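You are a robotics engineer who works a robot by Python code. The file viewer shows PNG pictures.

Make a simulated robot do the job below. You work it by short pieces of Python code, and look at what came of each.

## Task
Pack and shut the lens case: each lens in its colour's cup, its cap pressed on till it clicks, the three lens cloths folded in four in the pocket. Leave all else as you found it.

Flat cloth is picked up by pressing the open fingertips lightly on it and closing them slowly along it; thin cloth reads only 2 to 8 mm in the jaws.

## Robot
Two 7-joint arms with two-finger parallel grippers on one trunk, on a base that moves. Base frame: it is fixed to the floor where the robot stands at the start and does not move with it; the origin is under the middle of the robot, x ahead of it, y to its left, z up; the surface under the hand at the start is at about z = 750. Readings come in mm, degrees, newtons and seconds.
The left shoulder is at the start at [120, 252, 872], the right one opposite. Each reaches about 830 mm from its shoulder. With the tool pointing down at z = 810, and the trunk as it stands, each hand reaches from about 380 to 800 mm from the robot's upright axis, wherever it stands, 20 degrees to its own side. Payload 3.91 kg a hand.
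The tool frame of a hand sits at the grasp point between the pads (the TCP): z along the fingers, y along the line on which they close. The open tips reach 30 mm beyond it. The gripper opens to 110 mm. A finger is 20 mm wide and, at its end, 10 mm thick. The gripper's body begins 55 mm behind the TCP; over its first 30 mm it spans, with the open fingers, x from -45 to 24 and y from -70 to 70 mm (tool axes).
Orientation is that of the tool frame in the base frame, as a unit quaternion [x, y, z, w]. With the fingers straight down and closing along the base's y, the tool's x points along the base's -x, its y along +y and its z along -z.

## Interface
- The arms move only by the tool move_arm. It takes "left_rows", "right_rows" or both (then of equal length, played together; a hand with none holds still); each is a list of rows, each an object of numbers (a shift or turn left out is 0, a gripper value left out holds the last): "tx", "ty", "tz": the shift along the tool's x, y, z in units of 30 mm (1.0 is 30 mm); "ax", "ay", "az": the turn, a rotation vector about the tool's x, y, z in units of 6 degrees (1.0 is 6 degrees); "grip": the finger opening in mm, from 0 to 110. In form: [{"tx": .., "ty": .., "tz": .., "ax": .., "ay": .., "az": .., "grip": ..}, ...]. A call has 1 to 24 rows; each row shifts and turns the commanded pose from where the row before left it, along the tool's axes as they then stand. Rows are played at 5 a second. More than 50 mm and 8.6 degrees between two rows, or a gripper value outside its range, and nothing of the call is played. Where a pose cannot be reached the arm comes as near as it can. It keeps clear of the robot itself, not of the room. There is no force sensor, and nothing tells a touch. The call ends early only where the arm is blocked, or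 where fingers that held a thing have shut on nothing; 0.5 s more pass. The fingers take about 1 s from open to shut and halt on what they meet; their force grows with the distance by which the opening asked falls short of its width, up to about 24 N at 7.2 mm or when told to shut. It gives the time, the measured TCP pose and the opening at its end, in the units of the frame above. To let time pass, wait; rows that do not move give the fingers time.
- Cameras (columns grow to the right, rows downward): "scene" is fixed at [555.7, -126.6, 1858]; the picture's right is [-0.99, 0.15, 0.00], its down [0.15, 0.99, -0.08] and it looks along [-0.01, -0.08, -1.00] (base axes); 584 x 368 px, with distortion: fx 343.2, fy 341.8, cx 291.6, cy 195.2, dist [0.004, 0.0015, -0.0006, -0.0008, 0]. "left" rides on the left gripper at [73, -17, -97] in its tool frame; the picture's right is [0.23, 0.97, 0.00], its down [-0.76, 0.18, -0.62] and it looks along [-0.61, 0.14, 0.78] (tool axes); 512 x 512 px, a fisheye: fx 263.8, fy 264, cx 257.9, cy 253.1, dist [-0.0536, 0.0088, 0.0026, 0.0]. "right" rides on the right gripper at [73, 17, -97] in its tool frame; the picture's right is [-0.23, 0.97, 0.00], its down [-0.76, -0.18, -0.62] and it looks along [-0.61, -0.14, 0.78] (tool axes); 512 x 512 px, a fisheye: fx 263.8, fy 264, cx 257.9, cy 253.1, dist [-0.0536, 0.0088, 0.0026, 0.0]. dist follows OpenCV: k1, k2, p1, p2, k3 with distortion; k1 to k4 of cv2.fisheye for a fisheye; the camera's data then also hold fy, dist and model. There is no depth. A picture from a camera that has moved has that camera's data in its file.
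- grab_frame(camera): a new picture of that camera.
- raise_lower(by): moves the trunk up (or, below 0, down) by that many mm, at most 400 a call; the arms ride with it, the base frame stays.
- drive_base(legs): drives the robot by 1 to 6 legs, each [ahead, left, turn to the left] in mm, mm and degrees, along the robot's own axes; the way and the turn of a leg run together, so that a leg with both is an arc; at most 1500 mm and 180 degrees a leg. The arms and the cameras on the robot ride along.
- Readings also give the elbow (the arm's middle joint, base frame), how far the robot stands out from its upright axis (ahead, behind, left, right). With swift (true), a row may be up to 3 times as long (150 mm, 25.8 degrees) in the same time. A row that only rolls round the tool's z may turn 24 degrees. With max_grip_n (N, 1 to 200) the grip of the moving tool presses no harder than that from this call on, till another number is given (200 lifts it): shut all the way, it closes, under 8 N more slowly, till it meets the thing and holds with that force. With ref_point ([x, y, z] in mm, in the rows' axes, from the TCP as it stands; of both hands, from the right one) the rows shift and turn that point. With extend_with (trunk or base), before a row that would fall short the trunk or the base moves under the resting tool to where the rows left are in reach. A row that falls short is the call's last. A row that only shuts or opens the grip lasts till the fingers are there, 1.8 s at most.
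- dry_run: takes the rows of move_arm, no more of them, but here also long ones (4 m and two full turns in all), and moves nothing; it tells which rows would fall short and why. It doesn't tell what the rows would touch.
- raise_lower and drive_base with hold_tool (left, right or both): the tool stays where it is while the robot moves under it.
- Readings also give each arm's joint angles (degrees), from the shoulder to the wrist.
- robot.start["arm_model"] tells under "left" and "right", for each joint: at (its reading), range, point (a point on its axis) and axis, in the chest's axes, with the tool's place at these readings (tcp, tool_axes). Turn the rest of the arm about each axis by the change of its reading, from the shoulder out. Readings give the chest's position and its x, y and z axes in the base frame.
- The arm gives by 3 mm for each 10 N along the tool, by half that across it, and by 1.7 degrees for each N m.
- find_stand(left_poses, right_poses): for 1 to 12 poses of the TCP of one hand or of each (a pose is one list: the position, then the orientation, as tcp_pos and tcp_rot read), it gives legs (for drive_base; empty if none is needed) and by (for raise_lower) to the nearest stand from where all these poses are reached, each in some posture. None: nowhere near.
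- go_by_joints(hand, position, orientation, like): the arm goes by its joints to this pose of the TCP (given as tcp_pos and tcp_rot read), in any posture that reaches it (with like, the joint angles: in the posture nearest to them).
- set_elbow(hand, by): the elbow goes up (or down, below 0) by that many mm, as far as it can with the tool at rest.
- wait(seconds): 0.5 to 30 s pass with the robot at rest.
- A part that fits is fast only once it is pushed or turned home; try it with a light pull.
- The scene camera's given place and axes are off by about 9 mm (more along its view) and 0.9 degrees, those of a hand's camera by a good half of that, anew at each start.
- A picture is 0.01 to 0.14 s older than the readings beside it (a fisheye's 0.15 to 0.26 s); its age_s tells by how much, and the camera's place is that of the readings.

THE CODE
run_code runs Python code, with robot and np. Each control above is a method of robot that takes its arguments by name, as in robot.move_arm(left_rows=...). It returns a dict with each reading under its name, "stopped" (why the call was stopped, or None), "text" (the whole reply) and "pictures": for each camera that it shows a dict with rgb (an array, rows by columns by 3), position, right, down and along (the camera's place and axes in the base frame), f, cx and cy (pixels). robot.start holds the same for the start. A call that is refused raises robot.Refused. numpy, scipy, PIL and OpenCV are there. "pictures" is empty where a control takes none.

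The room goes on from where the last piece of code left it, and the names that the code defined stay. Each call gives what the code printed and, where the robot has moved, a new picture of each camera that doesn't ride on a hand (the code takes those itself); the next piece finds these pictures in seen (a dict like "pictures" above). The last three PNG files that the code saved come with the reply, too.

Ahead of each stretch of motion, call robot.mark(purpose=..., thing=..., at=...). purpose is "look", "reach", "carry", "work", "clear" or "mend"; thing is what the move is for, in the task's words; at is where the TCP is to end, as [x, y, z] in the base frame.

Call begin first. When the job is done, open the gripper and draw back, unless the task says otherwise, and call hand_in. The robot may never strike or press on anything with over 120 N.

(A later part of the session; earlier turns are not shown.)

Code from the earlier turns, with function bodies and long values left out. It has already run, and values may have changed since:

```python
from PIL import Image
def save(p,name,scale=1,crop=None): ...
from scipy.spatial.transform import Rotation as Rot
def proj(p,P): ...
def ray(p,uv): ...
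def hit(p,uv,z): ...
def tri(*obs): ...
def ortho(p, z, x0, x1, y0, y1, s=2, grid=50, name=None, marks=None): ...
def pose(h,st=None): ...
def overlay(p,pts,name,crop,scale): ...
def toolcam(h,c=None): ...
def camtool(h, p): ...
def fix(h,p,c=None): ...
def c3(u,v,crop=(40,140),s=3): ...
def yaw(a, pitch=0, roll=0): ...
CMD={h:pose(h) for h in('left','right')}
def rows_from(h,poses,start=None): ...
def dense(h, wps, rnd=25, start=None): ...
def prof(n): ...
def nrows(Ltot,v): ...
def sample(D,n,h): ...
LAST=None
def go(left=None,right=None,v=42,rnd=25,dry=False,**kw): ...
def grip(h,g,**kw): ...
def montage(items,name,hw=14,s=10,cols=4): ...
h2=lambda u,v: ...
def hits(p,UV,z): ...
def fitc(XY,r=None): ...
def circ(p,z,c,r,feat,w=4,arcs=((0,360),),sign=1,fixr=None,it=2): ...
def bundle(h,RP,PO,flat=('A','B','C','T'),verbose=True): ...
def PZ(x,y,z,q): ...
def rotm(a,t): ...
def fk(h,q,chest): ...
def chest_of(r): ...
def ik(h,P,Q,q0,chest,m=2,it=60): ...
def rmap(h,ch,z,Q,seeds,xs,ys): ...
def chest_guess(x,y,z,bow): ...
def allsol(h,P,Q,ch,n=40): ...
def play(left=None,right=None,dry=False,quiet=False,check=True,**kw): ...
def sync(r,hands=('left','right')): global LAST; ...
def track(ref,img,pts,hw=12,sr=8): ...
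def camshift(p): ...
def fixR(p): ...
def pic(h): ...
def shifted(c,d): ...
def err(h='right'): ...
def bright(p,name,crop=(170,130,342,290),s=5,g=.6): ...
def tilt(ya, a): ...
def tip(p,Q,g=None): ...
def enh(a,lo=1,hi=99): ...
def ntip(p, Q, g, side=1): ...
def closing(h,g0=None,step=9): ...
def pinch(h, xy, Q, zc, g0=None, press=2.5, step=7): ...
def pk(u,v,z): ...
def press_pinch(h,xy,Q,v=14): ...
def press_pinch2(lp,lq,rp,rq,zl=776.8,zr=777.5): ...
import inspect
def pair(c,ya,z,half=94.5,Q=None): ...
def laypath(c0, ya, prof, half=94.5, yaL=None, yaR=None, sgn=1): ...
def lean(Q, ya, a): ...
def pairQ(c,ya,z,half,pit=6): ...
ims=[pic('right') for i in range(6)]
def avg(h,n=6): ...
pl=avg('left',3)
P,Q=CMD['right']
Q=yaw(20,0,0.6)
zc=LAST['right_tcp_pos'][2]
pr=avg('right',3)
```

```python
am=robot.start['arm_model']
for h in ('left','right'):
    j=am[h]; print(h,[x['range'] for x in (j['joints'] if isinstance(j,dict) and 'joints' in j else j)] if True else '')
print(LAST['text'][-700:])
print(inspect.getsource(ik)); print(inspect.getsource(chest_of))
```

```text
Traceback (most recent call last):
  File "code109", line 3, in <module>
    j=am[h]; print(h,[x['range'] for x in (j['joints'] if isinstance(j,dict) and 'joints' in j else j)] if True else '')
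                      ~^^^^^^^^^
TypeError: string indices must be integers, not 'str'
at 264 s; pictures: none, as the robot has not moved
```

```python
ch=chest_of(LAST)
def tipof(h): return CMD[h][0]+CMD[h][1].apply([0,0,30.])
OFF=np.array([1.,14,0])   # right-told minus left-told
def pair2(c,ya,z,half,a=0,pl=6,pr=0):
    # c in right-told coords; left hand at +ya, facing the right one
    l,r=pair(c,ya,z,half)
    return tip(l-OFF,lean(yaw(ya+180,pl),ya,a)),tip(r,lean(yaw(ya,pr),ya,a))
tl=tipof('left')+OFF; tr=tipof('right'); c0=(tl+tr)/2; print(tl,tr,c0,np.linalg.norm(tl-tr),np.degrees(np.arctan2(*(tl-tr)[[1,0]])))
W=[(tip(tipof('left')+[0,0,8],CMD['left'][1]),tip(tr+[-1,0,36],yaw(20)))]
W+=[pair2(c0[:2],24,850,97),pair2((630,-118),45,895,99,pl=3),pair2((648,-122),80,900,99,pl=0)]
nn=np.array([-np.sin(np.radians(80)),np.cos(np.radians(80))])
W2=[pair2(np.array((648,-122))+d*nn,80,z,99,a=a,pl=0) for d,z,a in [(4,870,0),(22,842,4),(60,804,11),(103,775,17),(140,761,20)]]
for i,h in enumerate(('left','right')):
    q=LAST[h+'_joint angles']
    for w in W+W2:
        q,e=ik(h,w[i][0],w[i][1],q,ch); print(h,w[i][0].round(),q.round(),round(e,1))
go(left=[w[0] for w in W+W2],right=[w[1] for w in W+W2],v=48,dry=True);
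```

```text
[710.1754504  -85.13565399 798.        ] [ 533.89255317 -148.20479225  748.90164492] [ 622.03400178 -116.67022312  773.45082246] 193.5562567535305 19.685802606541245
left [712. -98. 836.] [  95.   -2.  -77.   51. -109.   90.   71.] 0.1
left [713. -90. 880.] [  98.    0.  -74.   57. -107.   94.   78.] 0.1
left [700. -61. 925.] [  99.    8.  -71.   72. -108.   99.  105.] 0.1
left [664. -39. 930.] [  95.   14.  -69.   87. -111.  104.  147.] 0.1
left [660. -38. 900.] [  93.   14.  -70.   87. -113.  102.  147.] 0.0
left [640. -34. 872.] [  89.   17.  -73.   95. -118.   98.  151.] 0.0
left [599. -27. 833.] [  83.   22.  -77.  107. -128.   94.  158.] 0.0
left [554. -19. 804.] [  78.   26.  -83.  117. -140.   92.  166.] 0.2
left [516. -12. 789.] [  73.   28.  -86.  124. -149.   93.  170.] 0.2
right [ 533. -148.  815.] [ 93.  27. -93. 114.  67. -86.  68.] 0.0
right [ 533. -156.  880.] [ 99.  29. -88. 119.  75. -91.  65.] 0.1
right [ 560. -188.  925.] [105.  34. -86. 118.  82. -93.  38.] 0.1
right [ 631. -219.  930.] [108.  35. -86. 105.  84. -91. -11.] 0.0
right [ 627. -219.  900.] [105.  35. -88. 105.  81. -88. -11.] 0.0
right [ 607. -215.  872.] [102.  36. -91. 111.  73. -85.  -5.] 0.0
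right [ 566. -208.  833.] [ 98.  37. -97. 120.  59. -84.   7.] 0.0
right [ 521. -200.  804.] [  94.   35. -102.  127.   45.  -87.   18.] 0.0
right [ 483. -193.  789.] [  90.   32. -107.  132.   36.  -92.   25.] 0.1
every row is in reach
at 264 s; pictures: scene
```

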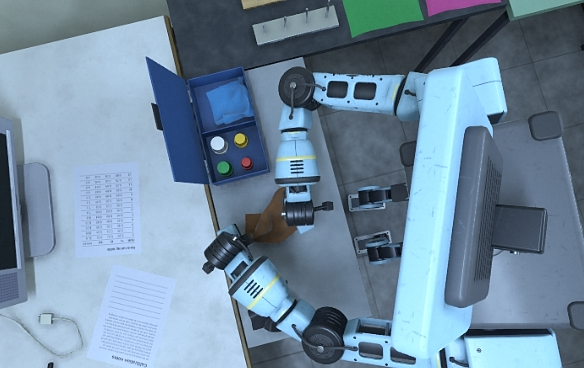

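```python
def pair2(c,ya,z,half,a=0,pl=6,pr=0,lag=0):
    l,r=pair(c,ya,z,half)
    return tip(l-OFF,lean(yaw(ya+180-lag,pl),ya,a)),tip(r,lean(yaw(ya,pr),ya,a))
W=[(tip(tipof('left')+[0,0,8],CMD['left'][1]),tip(tr+[-1,0,36],yaw(20)))]
W+=[pair2(c0[:2],22,860,98),pair2((630,-118),40,912,100,pl=4),pair2((650,-122),80,905,100,pl=3,lag=4)]
robot.mark(purpose='work',thing='brown lens cloth: first fold, lift by its midline',at=[float(x) for x in W[-1][1][0]])
r=go(left=[w[0] for w in W],right=[w[1] for w in W],v=30,rnd=20)
save(pic('left'),'l.png',2); save(pic('right'),'r.png',2)
```

```text
left t=267.6 [666.9 -34.3 934. ] err [ 0.2  1.7 -1. ] [-0.1 -0.   0.2] grip 2.2 J [97.3, 15.8, -70.7, 87.1, -106.3, 100.4, 142.9]
right t=267.6 [ 632.6 -220.2  936.5] err [-0.   0.3  1.5] [-0.2  0.  -0.3] grip 2.2 J [107.1, 35.3, -84.9, 104.4, 83.9, -92.2, -11.0]
at 268 s; pictures: scene, l.png, r.png
```

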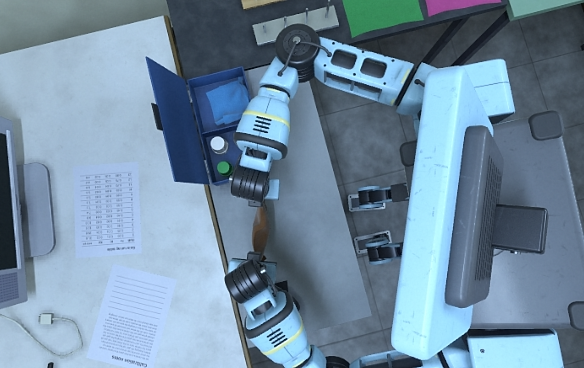

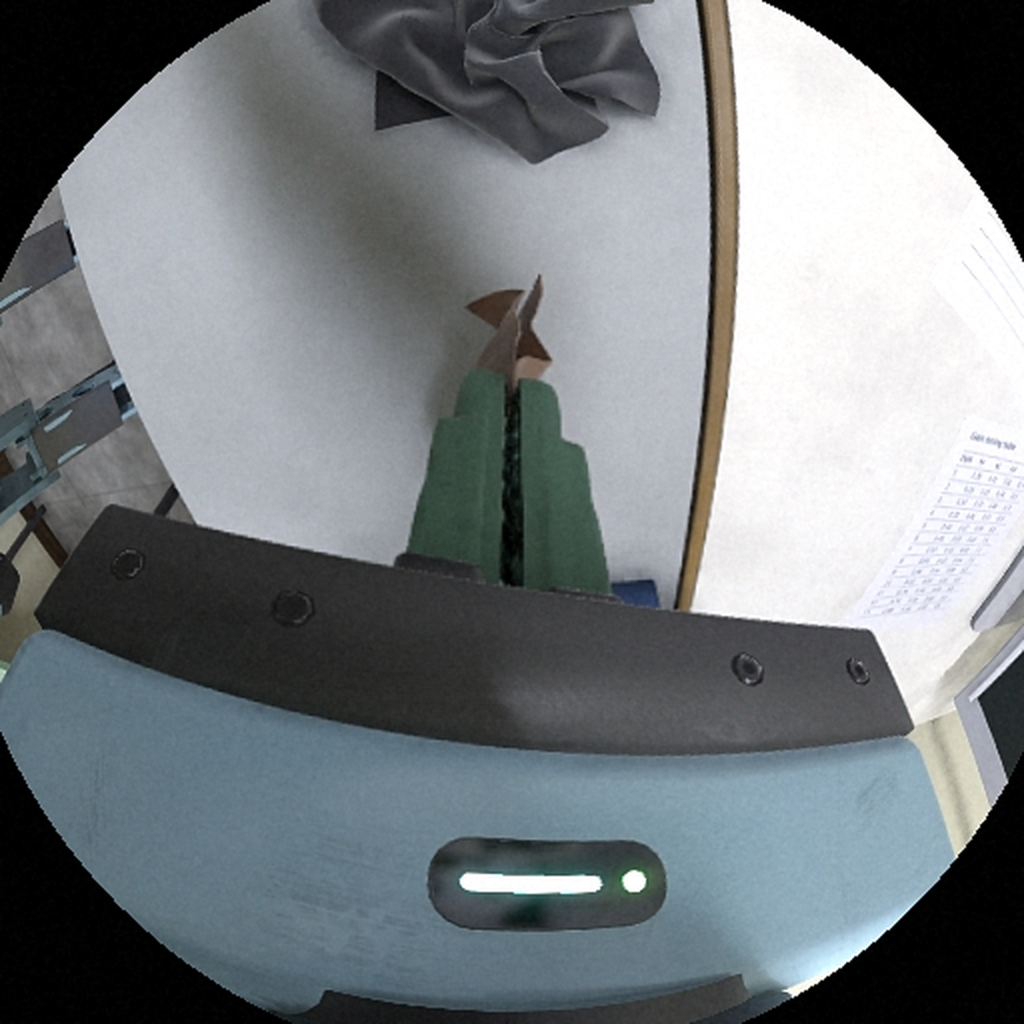

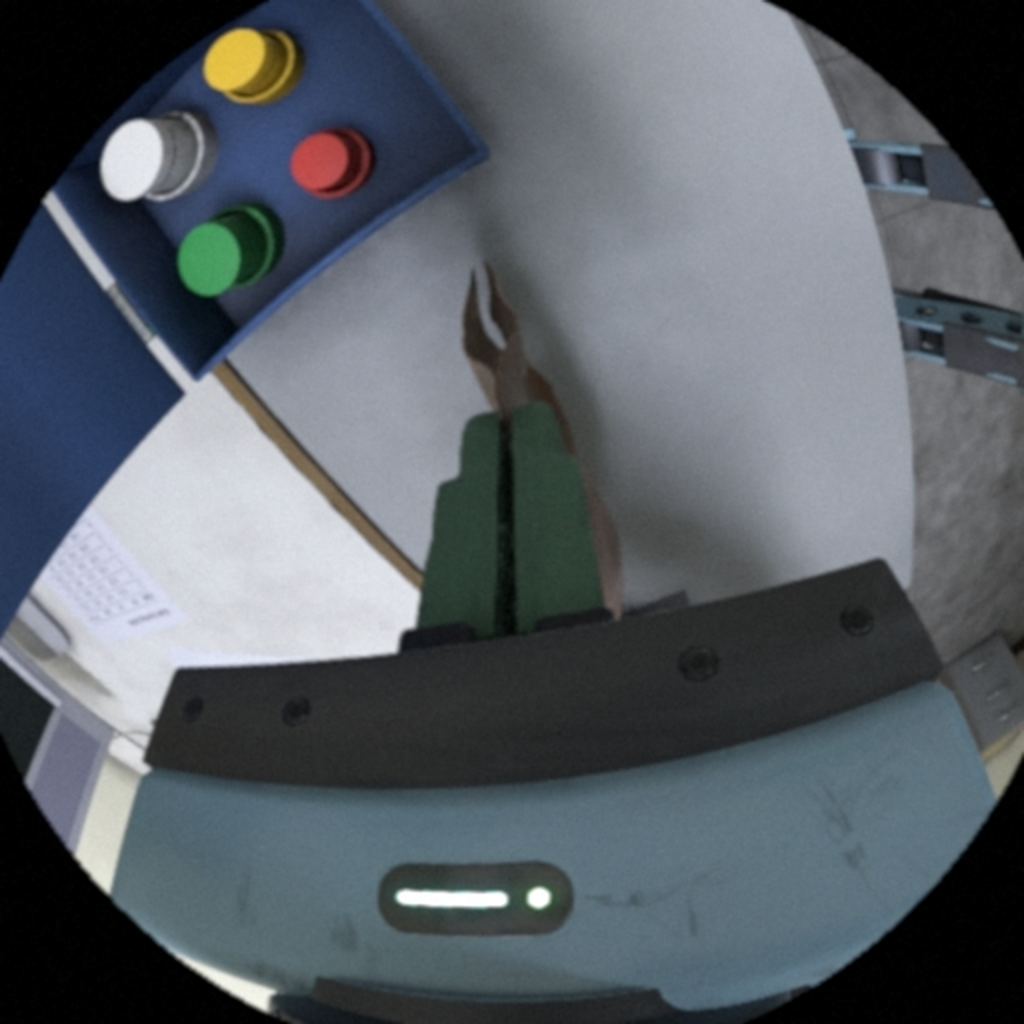

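```python
pl=avg('left',3); bright(pl,'l.png',(215,120,300,205),11,0.55); ps=avg('scene',4); save(ps,'s.png',10,(230,190,300,275))
```

```text
at 268 s; pictures: l.png, s.png
```

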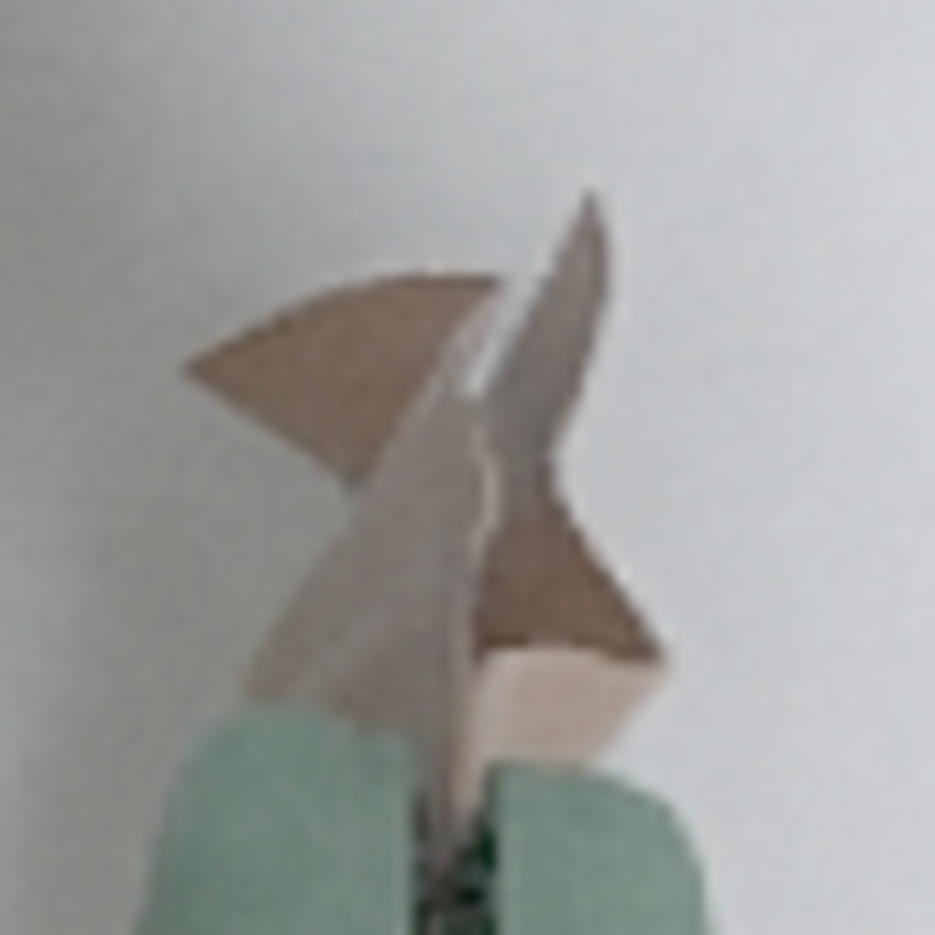

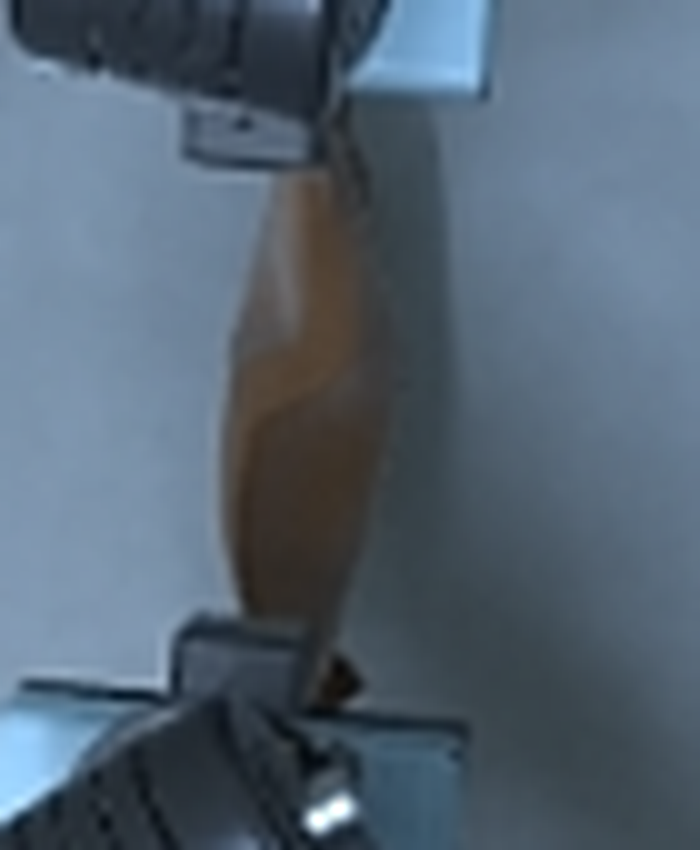

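```python
YA=82; nn=np.array([np.sin(np.radians(YA)),-np.cos(np.radians(YA))]); c=np.array((508,-113))
W=[pair2((540,-116),YA,902,100,pl=3,lag=8)]+[pair2(c+d*nn,YA,z,100,a=a,pl=3,lag=lg) for d,z,a,lg in [(0,892,0,8),(6,868,0,8),(24,841,-4,6),(60,804,-11,4),(103,775,-17,2),(140,761,-20,0)]]
robot.mark(purpose='work',thing='brown lens cloth: first fold, lay it down doubled',at=[float(x) for x in W[-1][1][0]])
r=go(left=[w[0] for w in W],right=[w[1] for w in W],v=24,rnd=16)
save(pic('left'),'l.png',2); save(pic('right'),'r.png',2)
p=pic('scene'); ortho(p,752,400,800,-350,100,2,50,'o.png');
```

```text
left t=272.1 [669.7 -46.3 788.6] err [-0.2  1.  -0.6] [ 0.3  0.  -0.1] grip 2.2 J [90.7, 2.4, -78.9, 51.3, -100.1, 95.8, 130.4]
right t=272.1 [ 642.7 -233.3  790.8] err [-0.2 -0.4  1.6] [-0.1  0.1  0. ] grip 2.2 J [94.5, 27.5, -89.3, 76.5, 91.0, -88.2, -33.6]
at 272 s; pictures: scene, l.png, r.png, o.png
```

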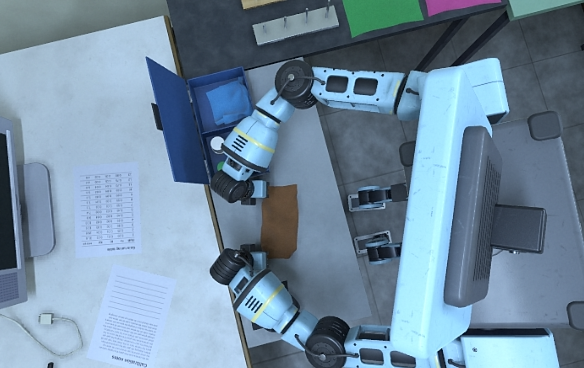

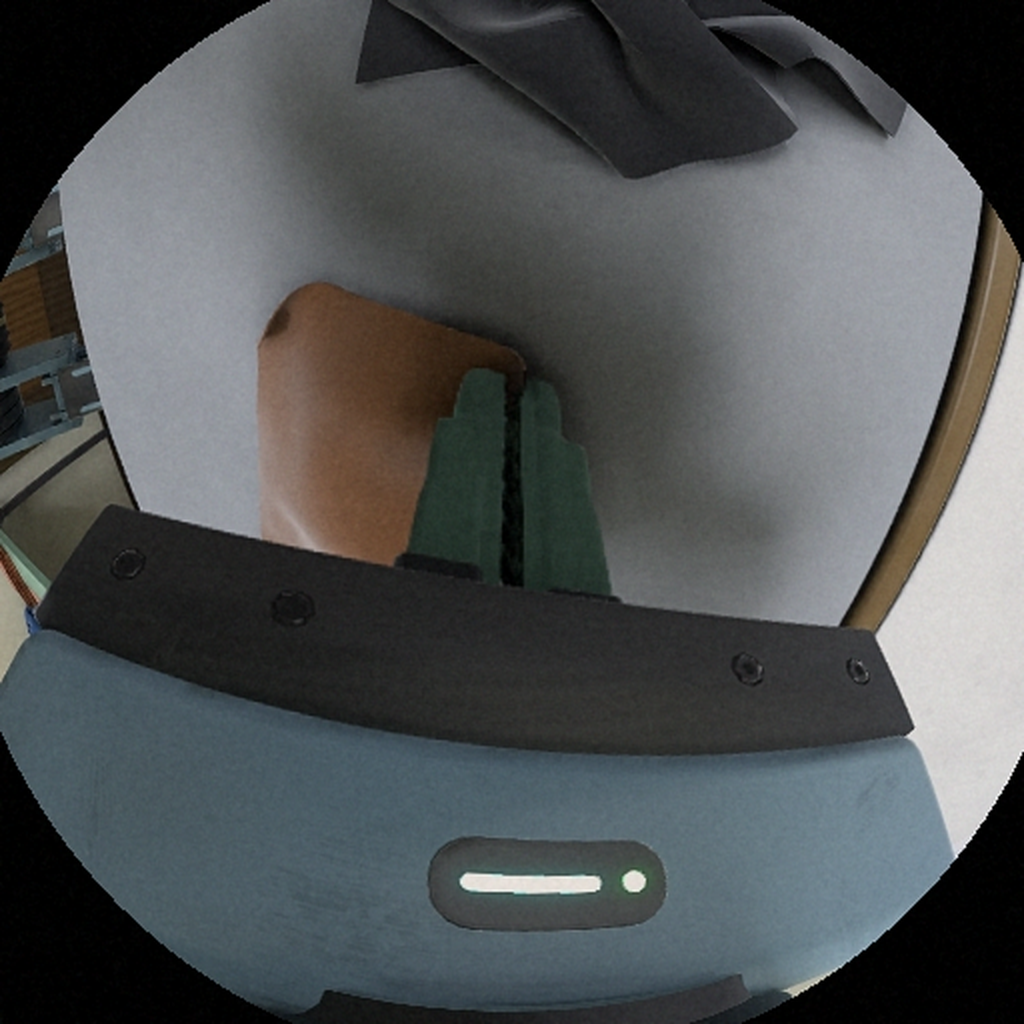

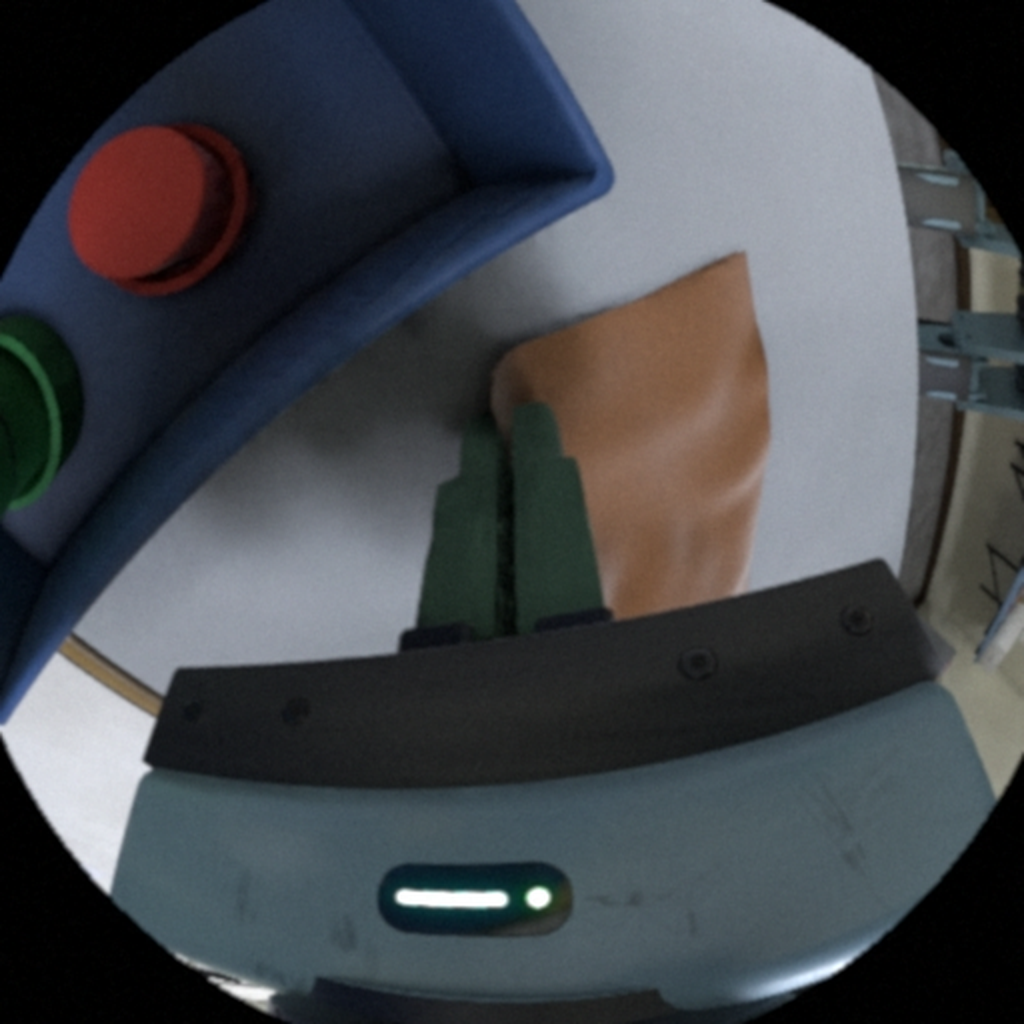

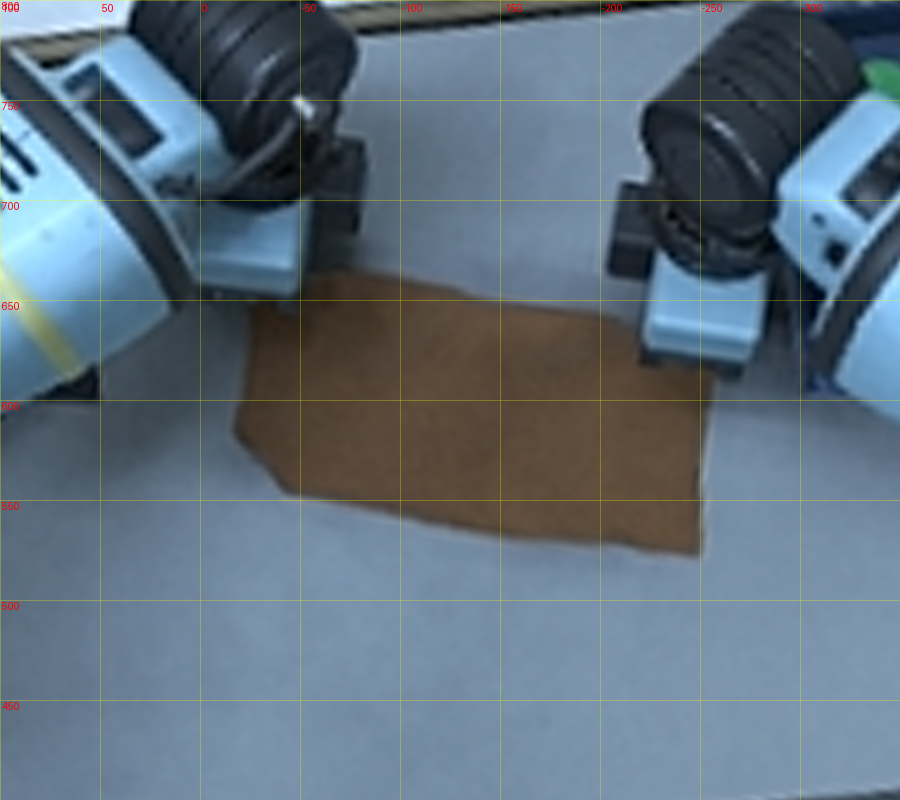

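```python
tl=tipof('left'); tr=tipof('right'); n3=np.r_[nn,0]; Ql=CMD['left'][1]; Qr=CMD['right'][1]
robot.mark(purpose='clear',thing='brown lens cloth: let go after the first fold',at=[float(x) for x in tr+n3*20+[0,0,65]])
play(left=[(CMD['left'][0],Ql,30)],right=[(CMD['right'][0],Qr,30)],quiet=True)
QL2=yaw(174,4); QR2=yaw(-6,4)
Lw=[tip(tl+n3*16+[0,0,6],Ql,30),tip(tl+n3*20+[0,0,35],lean(yaw(260,3),82,-14),34),tip([680,-50,830],yaw(220,3),70),tip([668,-100,835],yaw(180,4),70),tip([650,-149,815],QL2,70)]
Rw=[tip(tr+n3*16+[0,0,6],Qr,30),tip(tr+n3*20+[0,0,35],lean(yaw(80),82,-14),34),tip([590,-225,835],yaw(42,3),70),tip([535,-180,835],yaw(2,4),70),tip([545,-132,815],QR2,70)]
robot.mark(purpose='reach',thing='brown lens cloth: middle of the strip, for the second fold',at=[555,-132,782])
r=go(left=Lw,right=Rw,v=42,rnd=16)
pl=avg('left',3); pr=avg('right',3); bright(pr,'r.png',(0,100,512,400),2.5,0.7); bright(pl,'l.png',(0,100,512,400),2.5,0.7)
def two(x0,x1,y0,y1,s=3,z=752):
    ortho(pl,z,x0,x1,y0,y1,s,25,'/tmp/o1.png'); ortho(pr,z,x0,x1,y0,y1,s,25,'/tmp/o2.png')
    Image.fromarray(np.vstack([np.array(Image.open('/tmp/o1.png')),np.array(Image.open('/tmp/o2.png'))])).save('o.png')
two(500,700,-290,20)
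```

```text
left t=276.6 [ 652.2 -147.9  843.8] err [ 0.1  1.3 -1.1] [ 0.1 -0.1  0.1] grip 70.2 J [97.8, -4.1, -86.2, 63.8, -104.2, 88.8, 61.7]
right t=276.6 [ 542.6 -131.6  846.7] err [-0.3  0.2  1.8] [-0.1  0.1  0.1] grip 70.2 J [92.9, 24.3, -88.0, 114.7, 64.9, -92.3, 95.3]
at 277 s; pictures: scene, o1.png, o2.png, o.png
```

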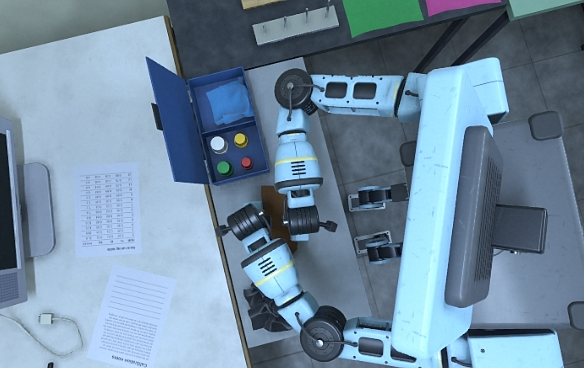

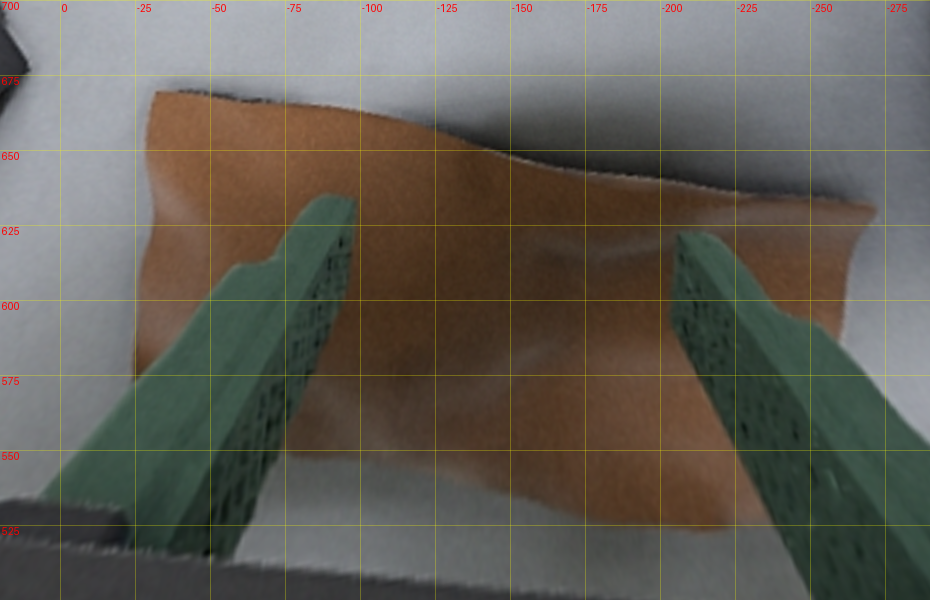

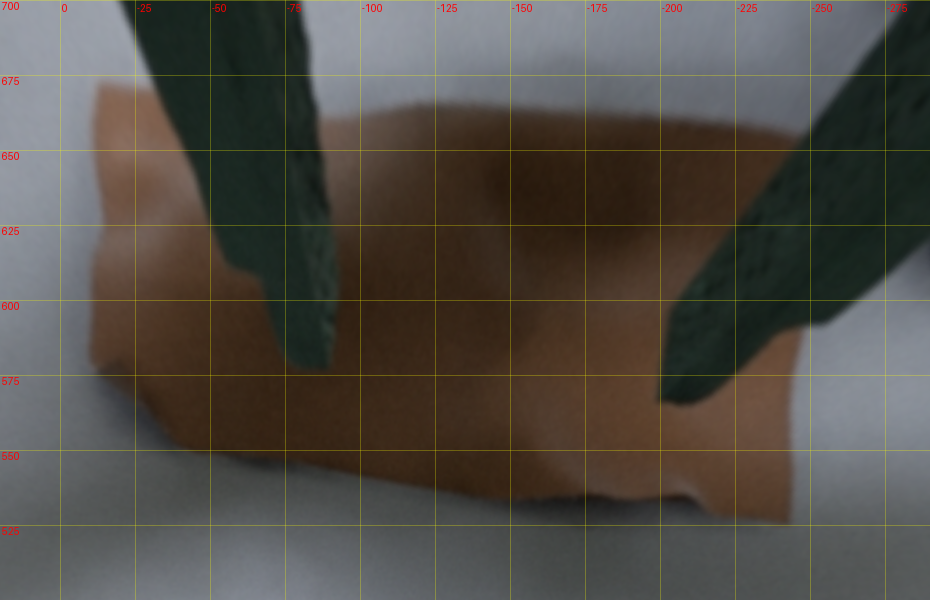

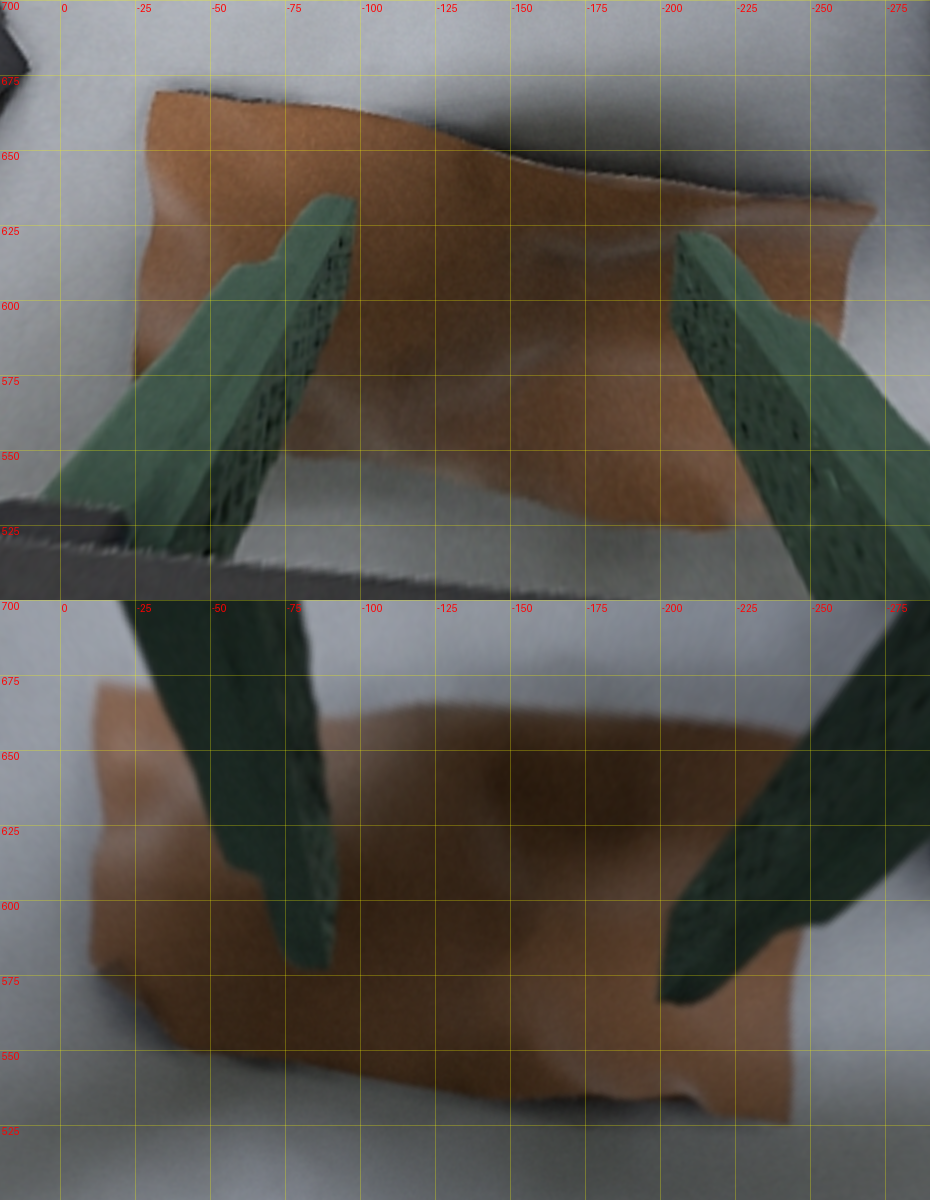

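```python
def pinch2(xy,Q,zc,gs,press=3.5):
    return [(np.array([xy[0],xy[1],zc-press]),Q,float(g)) for g in gs]
QL2=yaw(175,6); QR2=yaw(-5,6)
lp=tip([641,-147.5,750],QL2)[0][:2]; rp=tip([565,-127,750],QR2)[0][:2]; print(lp,rp)
robot.mark(purpose='reach',thing='brown lens cloth: pinch the middle of the strip',at=[float(rp[0]),float(rp[1]),781])
go(left=[([lp[0],lp[1],806],QL2),([lp[0],lp[1],777.3],)],right=[([rp[0],rp[1],806],QR2),([rp[0],rp[1],778.3],)],v=14,rnd=6)
zl,zr=LAST['left_tcp_pos'][2],LAST['right_tcp_pos'][2]
assert zl>778.3 and zr>779.3
gs=[61,52,43,34,25,16,0]
r=play(left=pinch2(lp,QL2,zl,gs),right=pinch2(rp,QR2,zr,gs))
pl=avg('left',3); pr=avg('right',3); bright(pl,'l.png',(60,100,460,330),3,0.6); bright(pr,'r.png',(60,100,460,330),3,0.6)
```

```text
[ 644.12392103 -147.77330768] [ 561.87607897 -126.72669232]
left t=278.5 [ 644.7 -147.   779.7] err [0.6 0.8 2.4] [ 0.1 -0.2 -0.1] grip 70.2 J [92.2, -6.3, -88.9, 56.5, -106.0, 83.8, 58.5]
right t=278.5 [ 561.9 -126.4  783.1] err [0.  0.3 4.8] [ 0.3  0.  -0.1] grip 69.7 J [87.8, 22.6, -91.6, 106.2, 56.5, -85.5, 90.6]
left t=282.0 [ 644.8 -147.6  779.8] err [0.7 0.2 3.6] [ 0.1 -0.3 -0.2] grip 2.9 J [92.4, -6.2, -88.9, 56.8, -106.0, 83.9, 58.6]
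right t=282.0 [ 561.5 -126.3  783.1] err [-0.4  0.4  3.5] [-0.1 -0.2  0.1] grip 2.6 J [88.9, 22.4, -92.7, 106.4, 56.9, -85.2, 91.2]
at 282 s; pictures: scene, l.png, r.png
```

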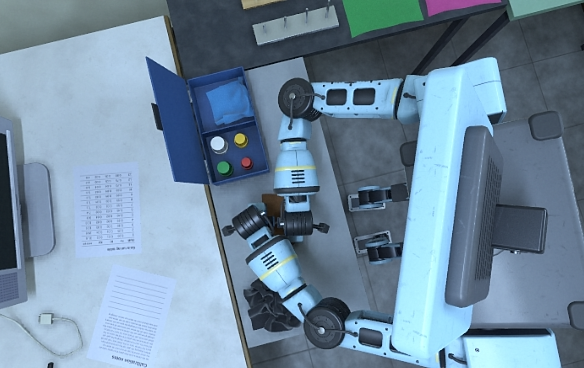

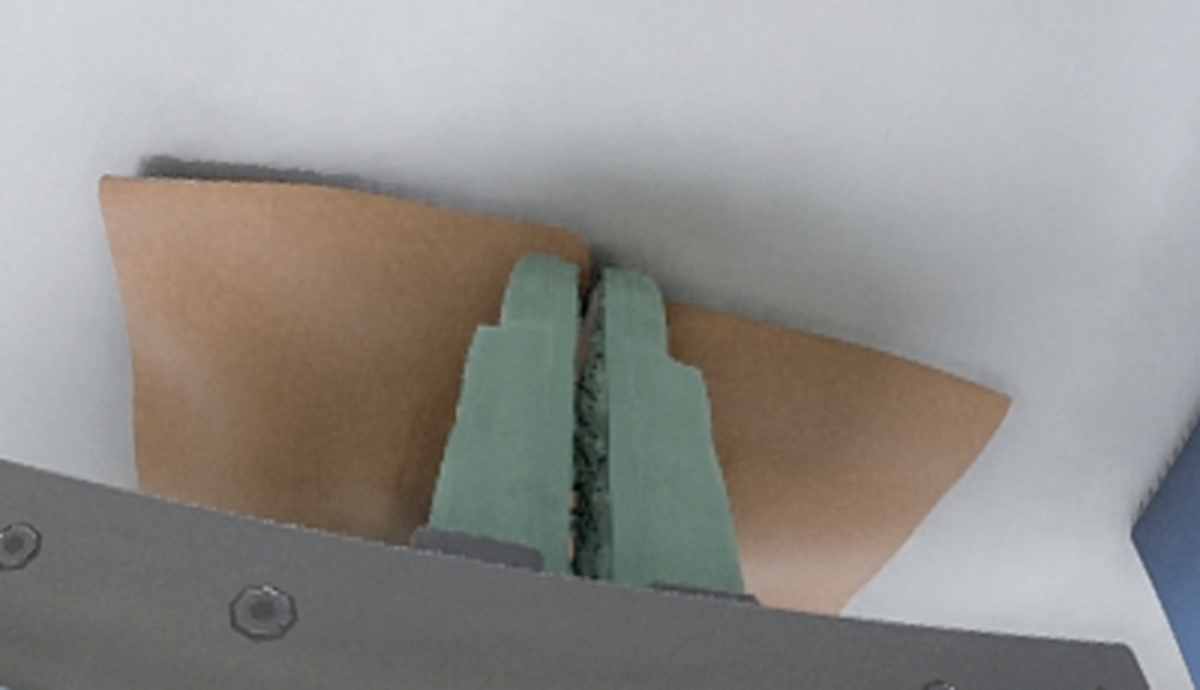

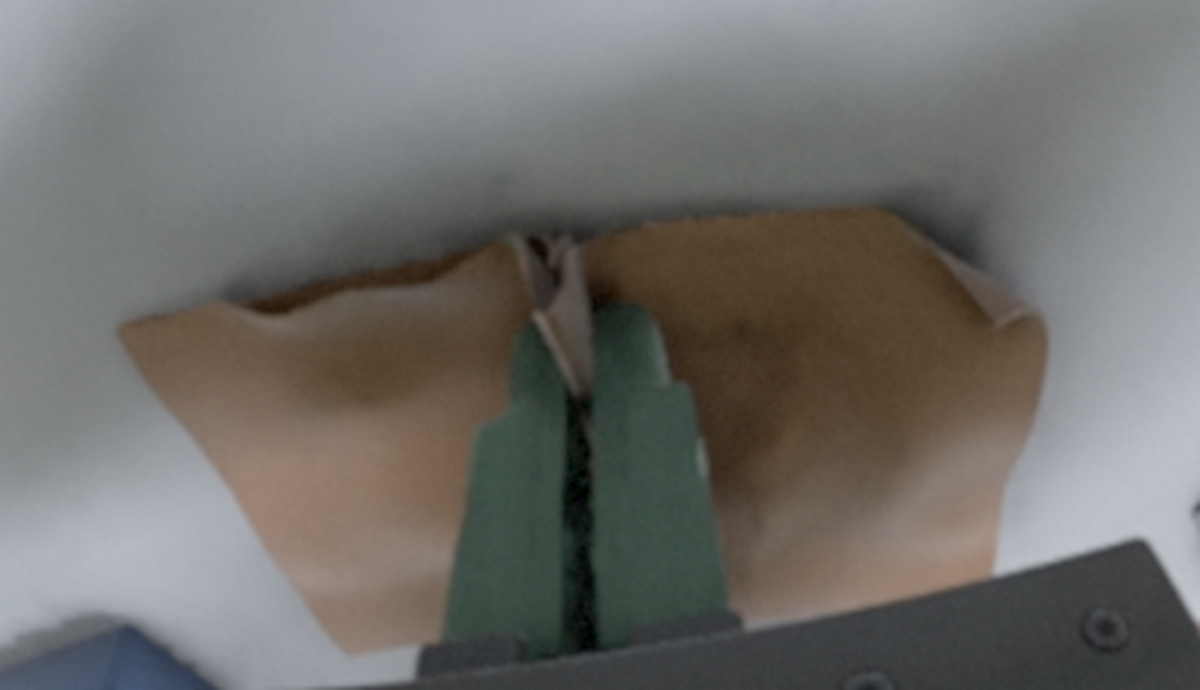

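```python
tl=np.array([641,-147.5,0]); tr=np.array([565,-127,0]); d=np.array([np.cos(np.radians(-5)),np.sin(np.radians(-5)),0]); n=np.array([-d[1],d[0],0])
robot.mark(purpose='work',thing='brown lens cloth: second fold, lift by its midline',at=[558,-172,900])
r=go(left=[tip(tl+d*.5+[0,0,783],QL2)],right=[tip(tr-d*.5+[0,0,783],QR2)],v=14)
pl=avg('left',3); pr=avg('right',3); bright(pl,'l.png',(60,80,460,330),3,0.6); bright(pr,'r.png',(60,80,460,330),3,0.6)
```

```text
left t=283.2 [ 645.1 -146.5  812.1] err [ 0.5  1.3 -0.7] [ 0.2  0.1 -0.2] grip 2.9 J [95.1, -4.8, -87.4, 60.9, -104.3, 87.2, 60.7]
right t=283.2 [ 561.3 -126.6  814.5] err [-0.1  0.1  1.7] [-0.1 -0.1  0.2] grip 2.6 J [91.1, 22.9, -90.3, 109.4, 59.9, -88.7, 92.0]
at 283 s; pictures: scene, l.png, r.png
```

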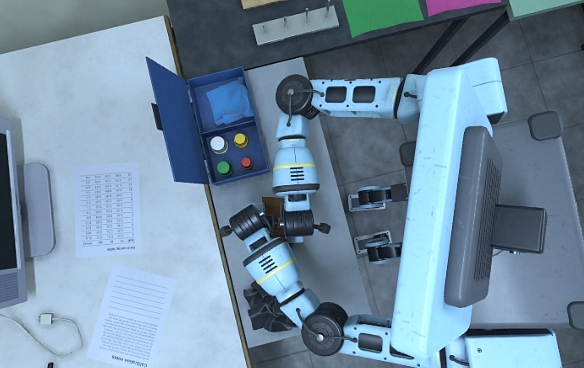

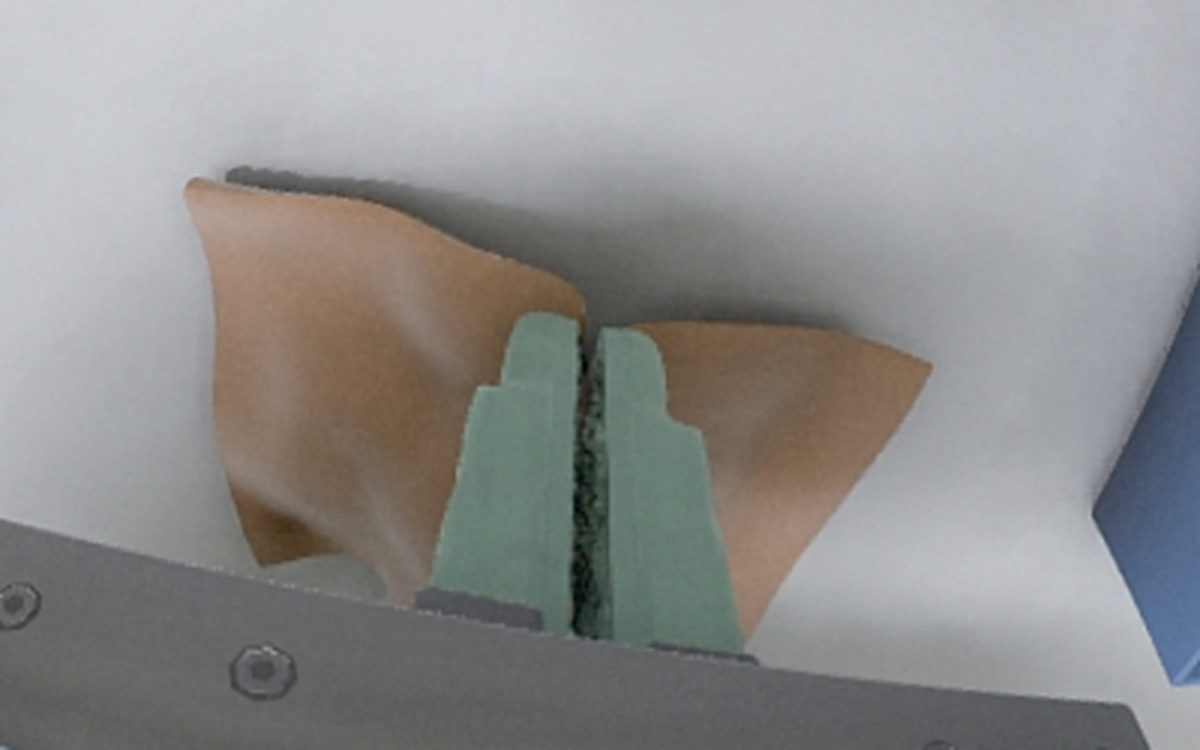

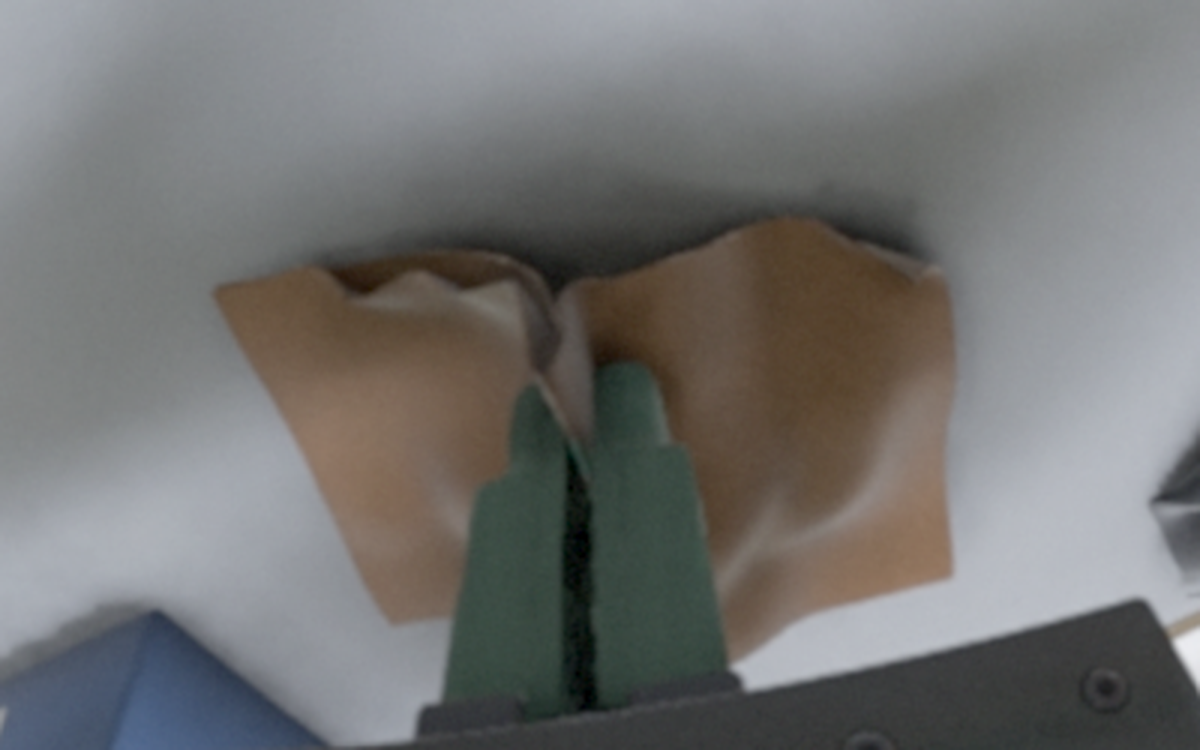

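```python
L=[tip(tl+d*e+n*s+[0,0,z],QL2) for e,s,z in [(1,-6,820),(1,-22,852),(1,-42,866)]]
R=[tip(tr-d*e+n*s+[0,0,z],QR2) for e,s,z in [(1,-6,820),(1,-22,852),(1,-42,866)]]
r=go(left=L,right=R,v=20,rnd=16)
pl=avg('left',3); pr=avg('right',3); bright(pl,'l.png',(130,80,380,300),4,0.6); bright(pr,'r.png',(130,80,380,300),4,0.6)
```

```text
left t=285.1 [ 641.6 -188.4  894.9] err [ 0.1  1.3 -0.9] [ 0.2  0.2 -0.2] grip 2.9 J [102.2, -11.1, -83.3, 58.0, -100.1, 93.9, 63.2]
right t=285.1 [ 557.2 -168.8  897.7] err [-0.  -0.3  1.9] [-0.3 -0.1  0. ] grip 2.6 J [97.6, 30.7, -83.8, 119.8, 69.5, -95.4, 92.0]
at 286 s; pictures: scene, l.png, r.png
```

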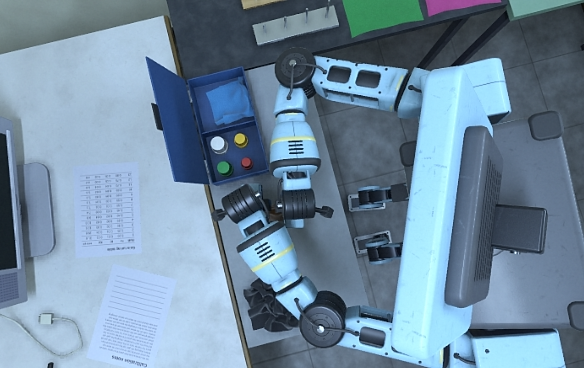

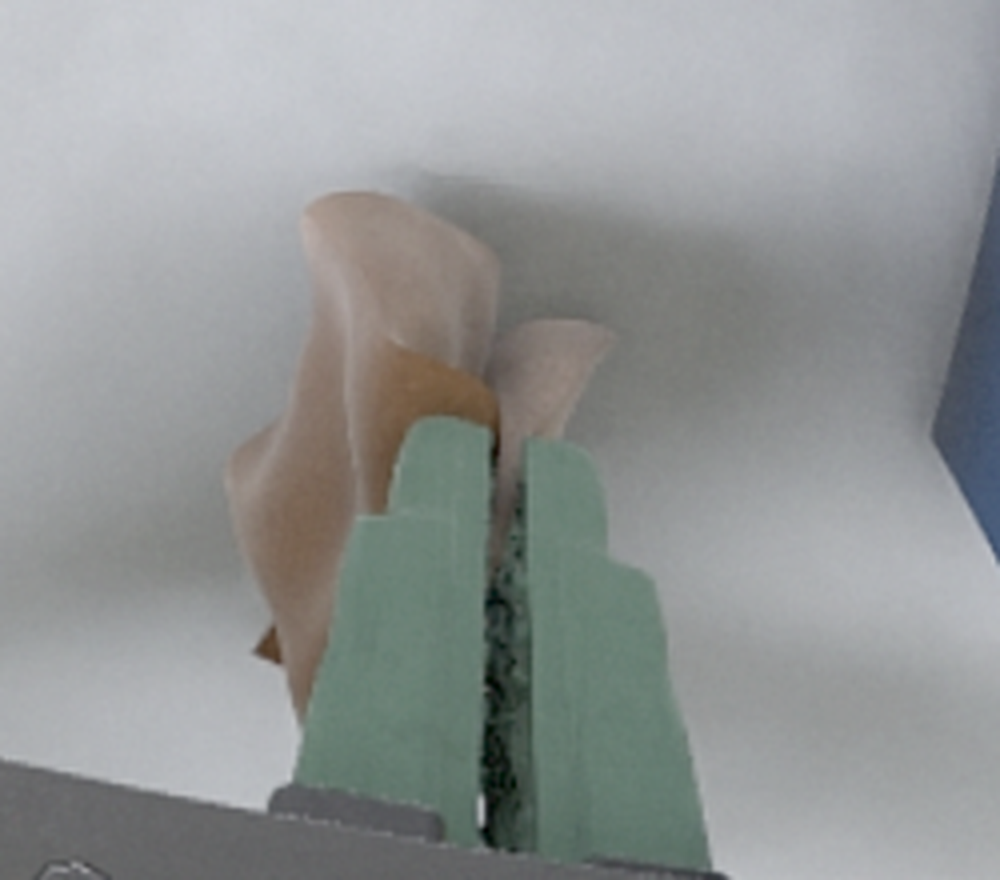

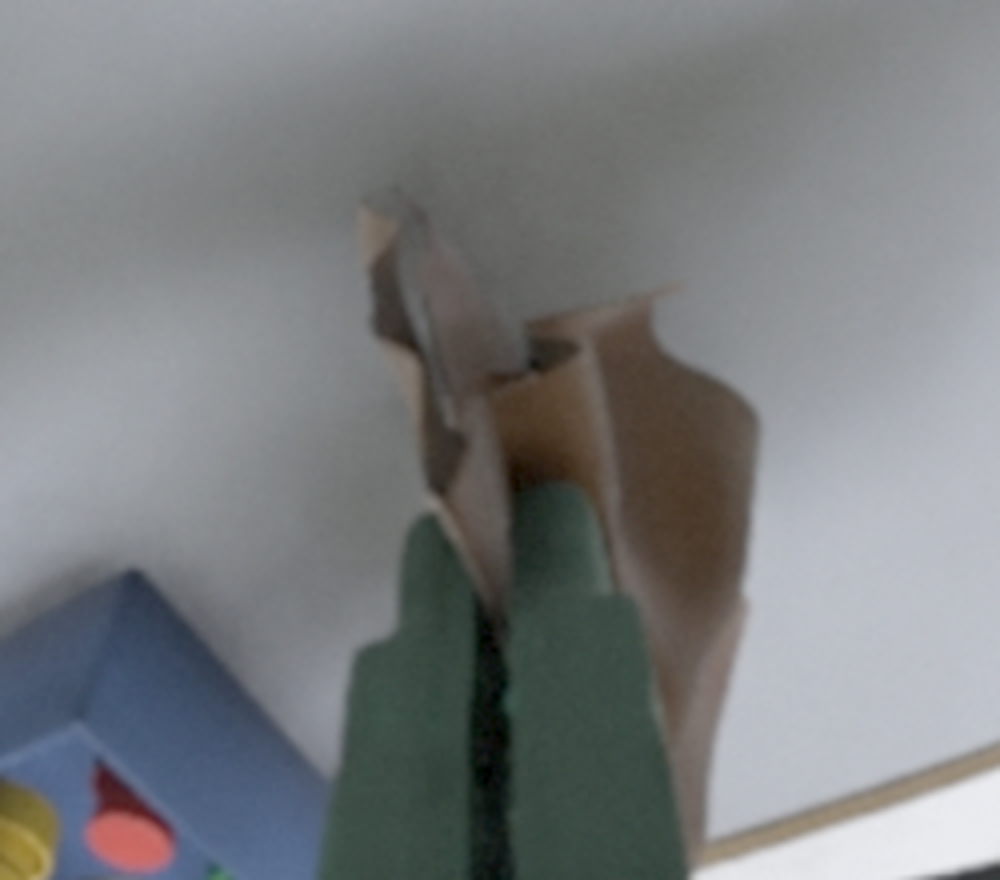

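```python
tl=tipof('left'); tr=tipof('right'); dv=(tl-tr)/2; cc=(tl+tr)/2; print(cc,dv)
def two_at(c,z,a,rot=0):
    Rz=Rot.from_euler('z',rot,degrees=True); v=Rz.apply(dv); c=np.array([c[0],c[1],z],float)
    return tip(c+v,lean(Rz*QL2,-5+rot,a)),tip(c-v,lean(Rz*QR2,-5+rot,a))
c=np.array([556,-25]); m=-n[:2]
W=[two_at((575,-90),868,0),two_at(c+m*-2,862,0)]+[two_at(c+m*s,z,-a) for s,z,a in [(3,838,2),(18,816,8),(46,791,16),(80,772,25),(112,765,31)]]
robot.mark(purpose='work',thing='brown lens cloth: second fold, lay it down in four',at=[float(x) for x in W[-1][1][0]])
r=go(left=[w[0] for w in W],right=[w[1] for w in W],v=24,rnd=14)
pl=avg('left',3); pr=avg('right',3); bright(pl,'l.png',(30,60,480,330),2.5,0.6); bright(pr,'r.png',(30,60,480,330),2.5,0.6)
p=pic('scene'); ortho(p,752,430,700,-220,80,3,25,'o.png');
```

```text
[ 599.3394588  -179.09017732  866.        ] [ 38.9961947  -10.33715574   0.        ]
Traceback (most recent call last):
  File "code119", line 8, in <module>
    r=go(left=[w[0] for w in W],right=[w[1] for w in W],v=24,rnd=14)
  File "code5", line 72, in go
    return play(**{h:sample(D,n,h) for h,D in Ds.items()},dry=dry,**kw)
  File "code16", line 13, in play
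    if 'short' in t or 'every row' not in t: raise RuntimeError('DRY: '+t)
                                             ^^^^^^^^^^^^^^^^^^^^^^^^^^^^^
RuntimeError: DRY: left hand would fall short: row 16, 17 (row 16: the arm would meet the robot's body; short by 11.0 mm and 2.0 degrees; no clear posture reaches the last pose from here; it does with the base -71.0 mm ahead and -71.0 to the left and the trunk moved by -150.0; with extend_with the robot looks for a place from which the rows are in reach)
at 286 s; pictures: scene
```

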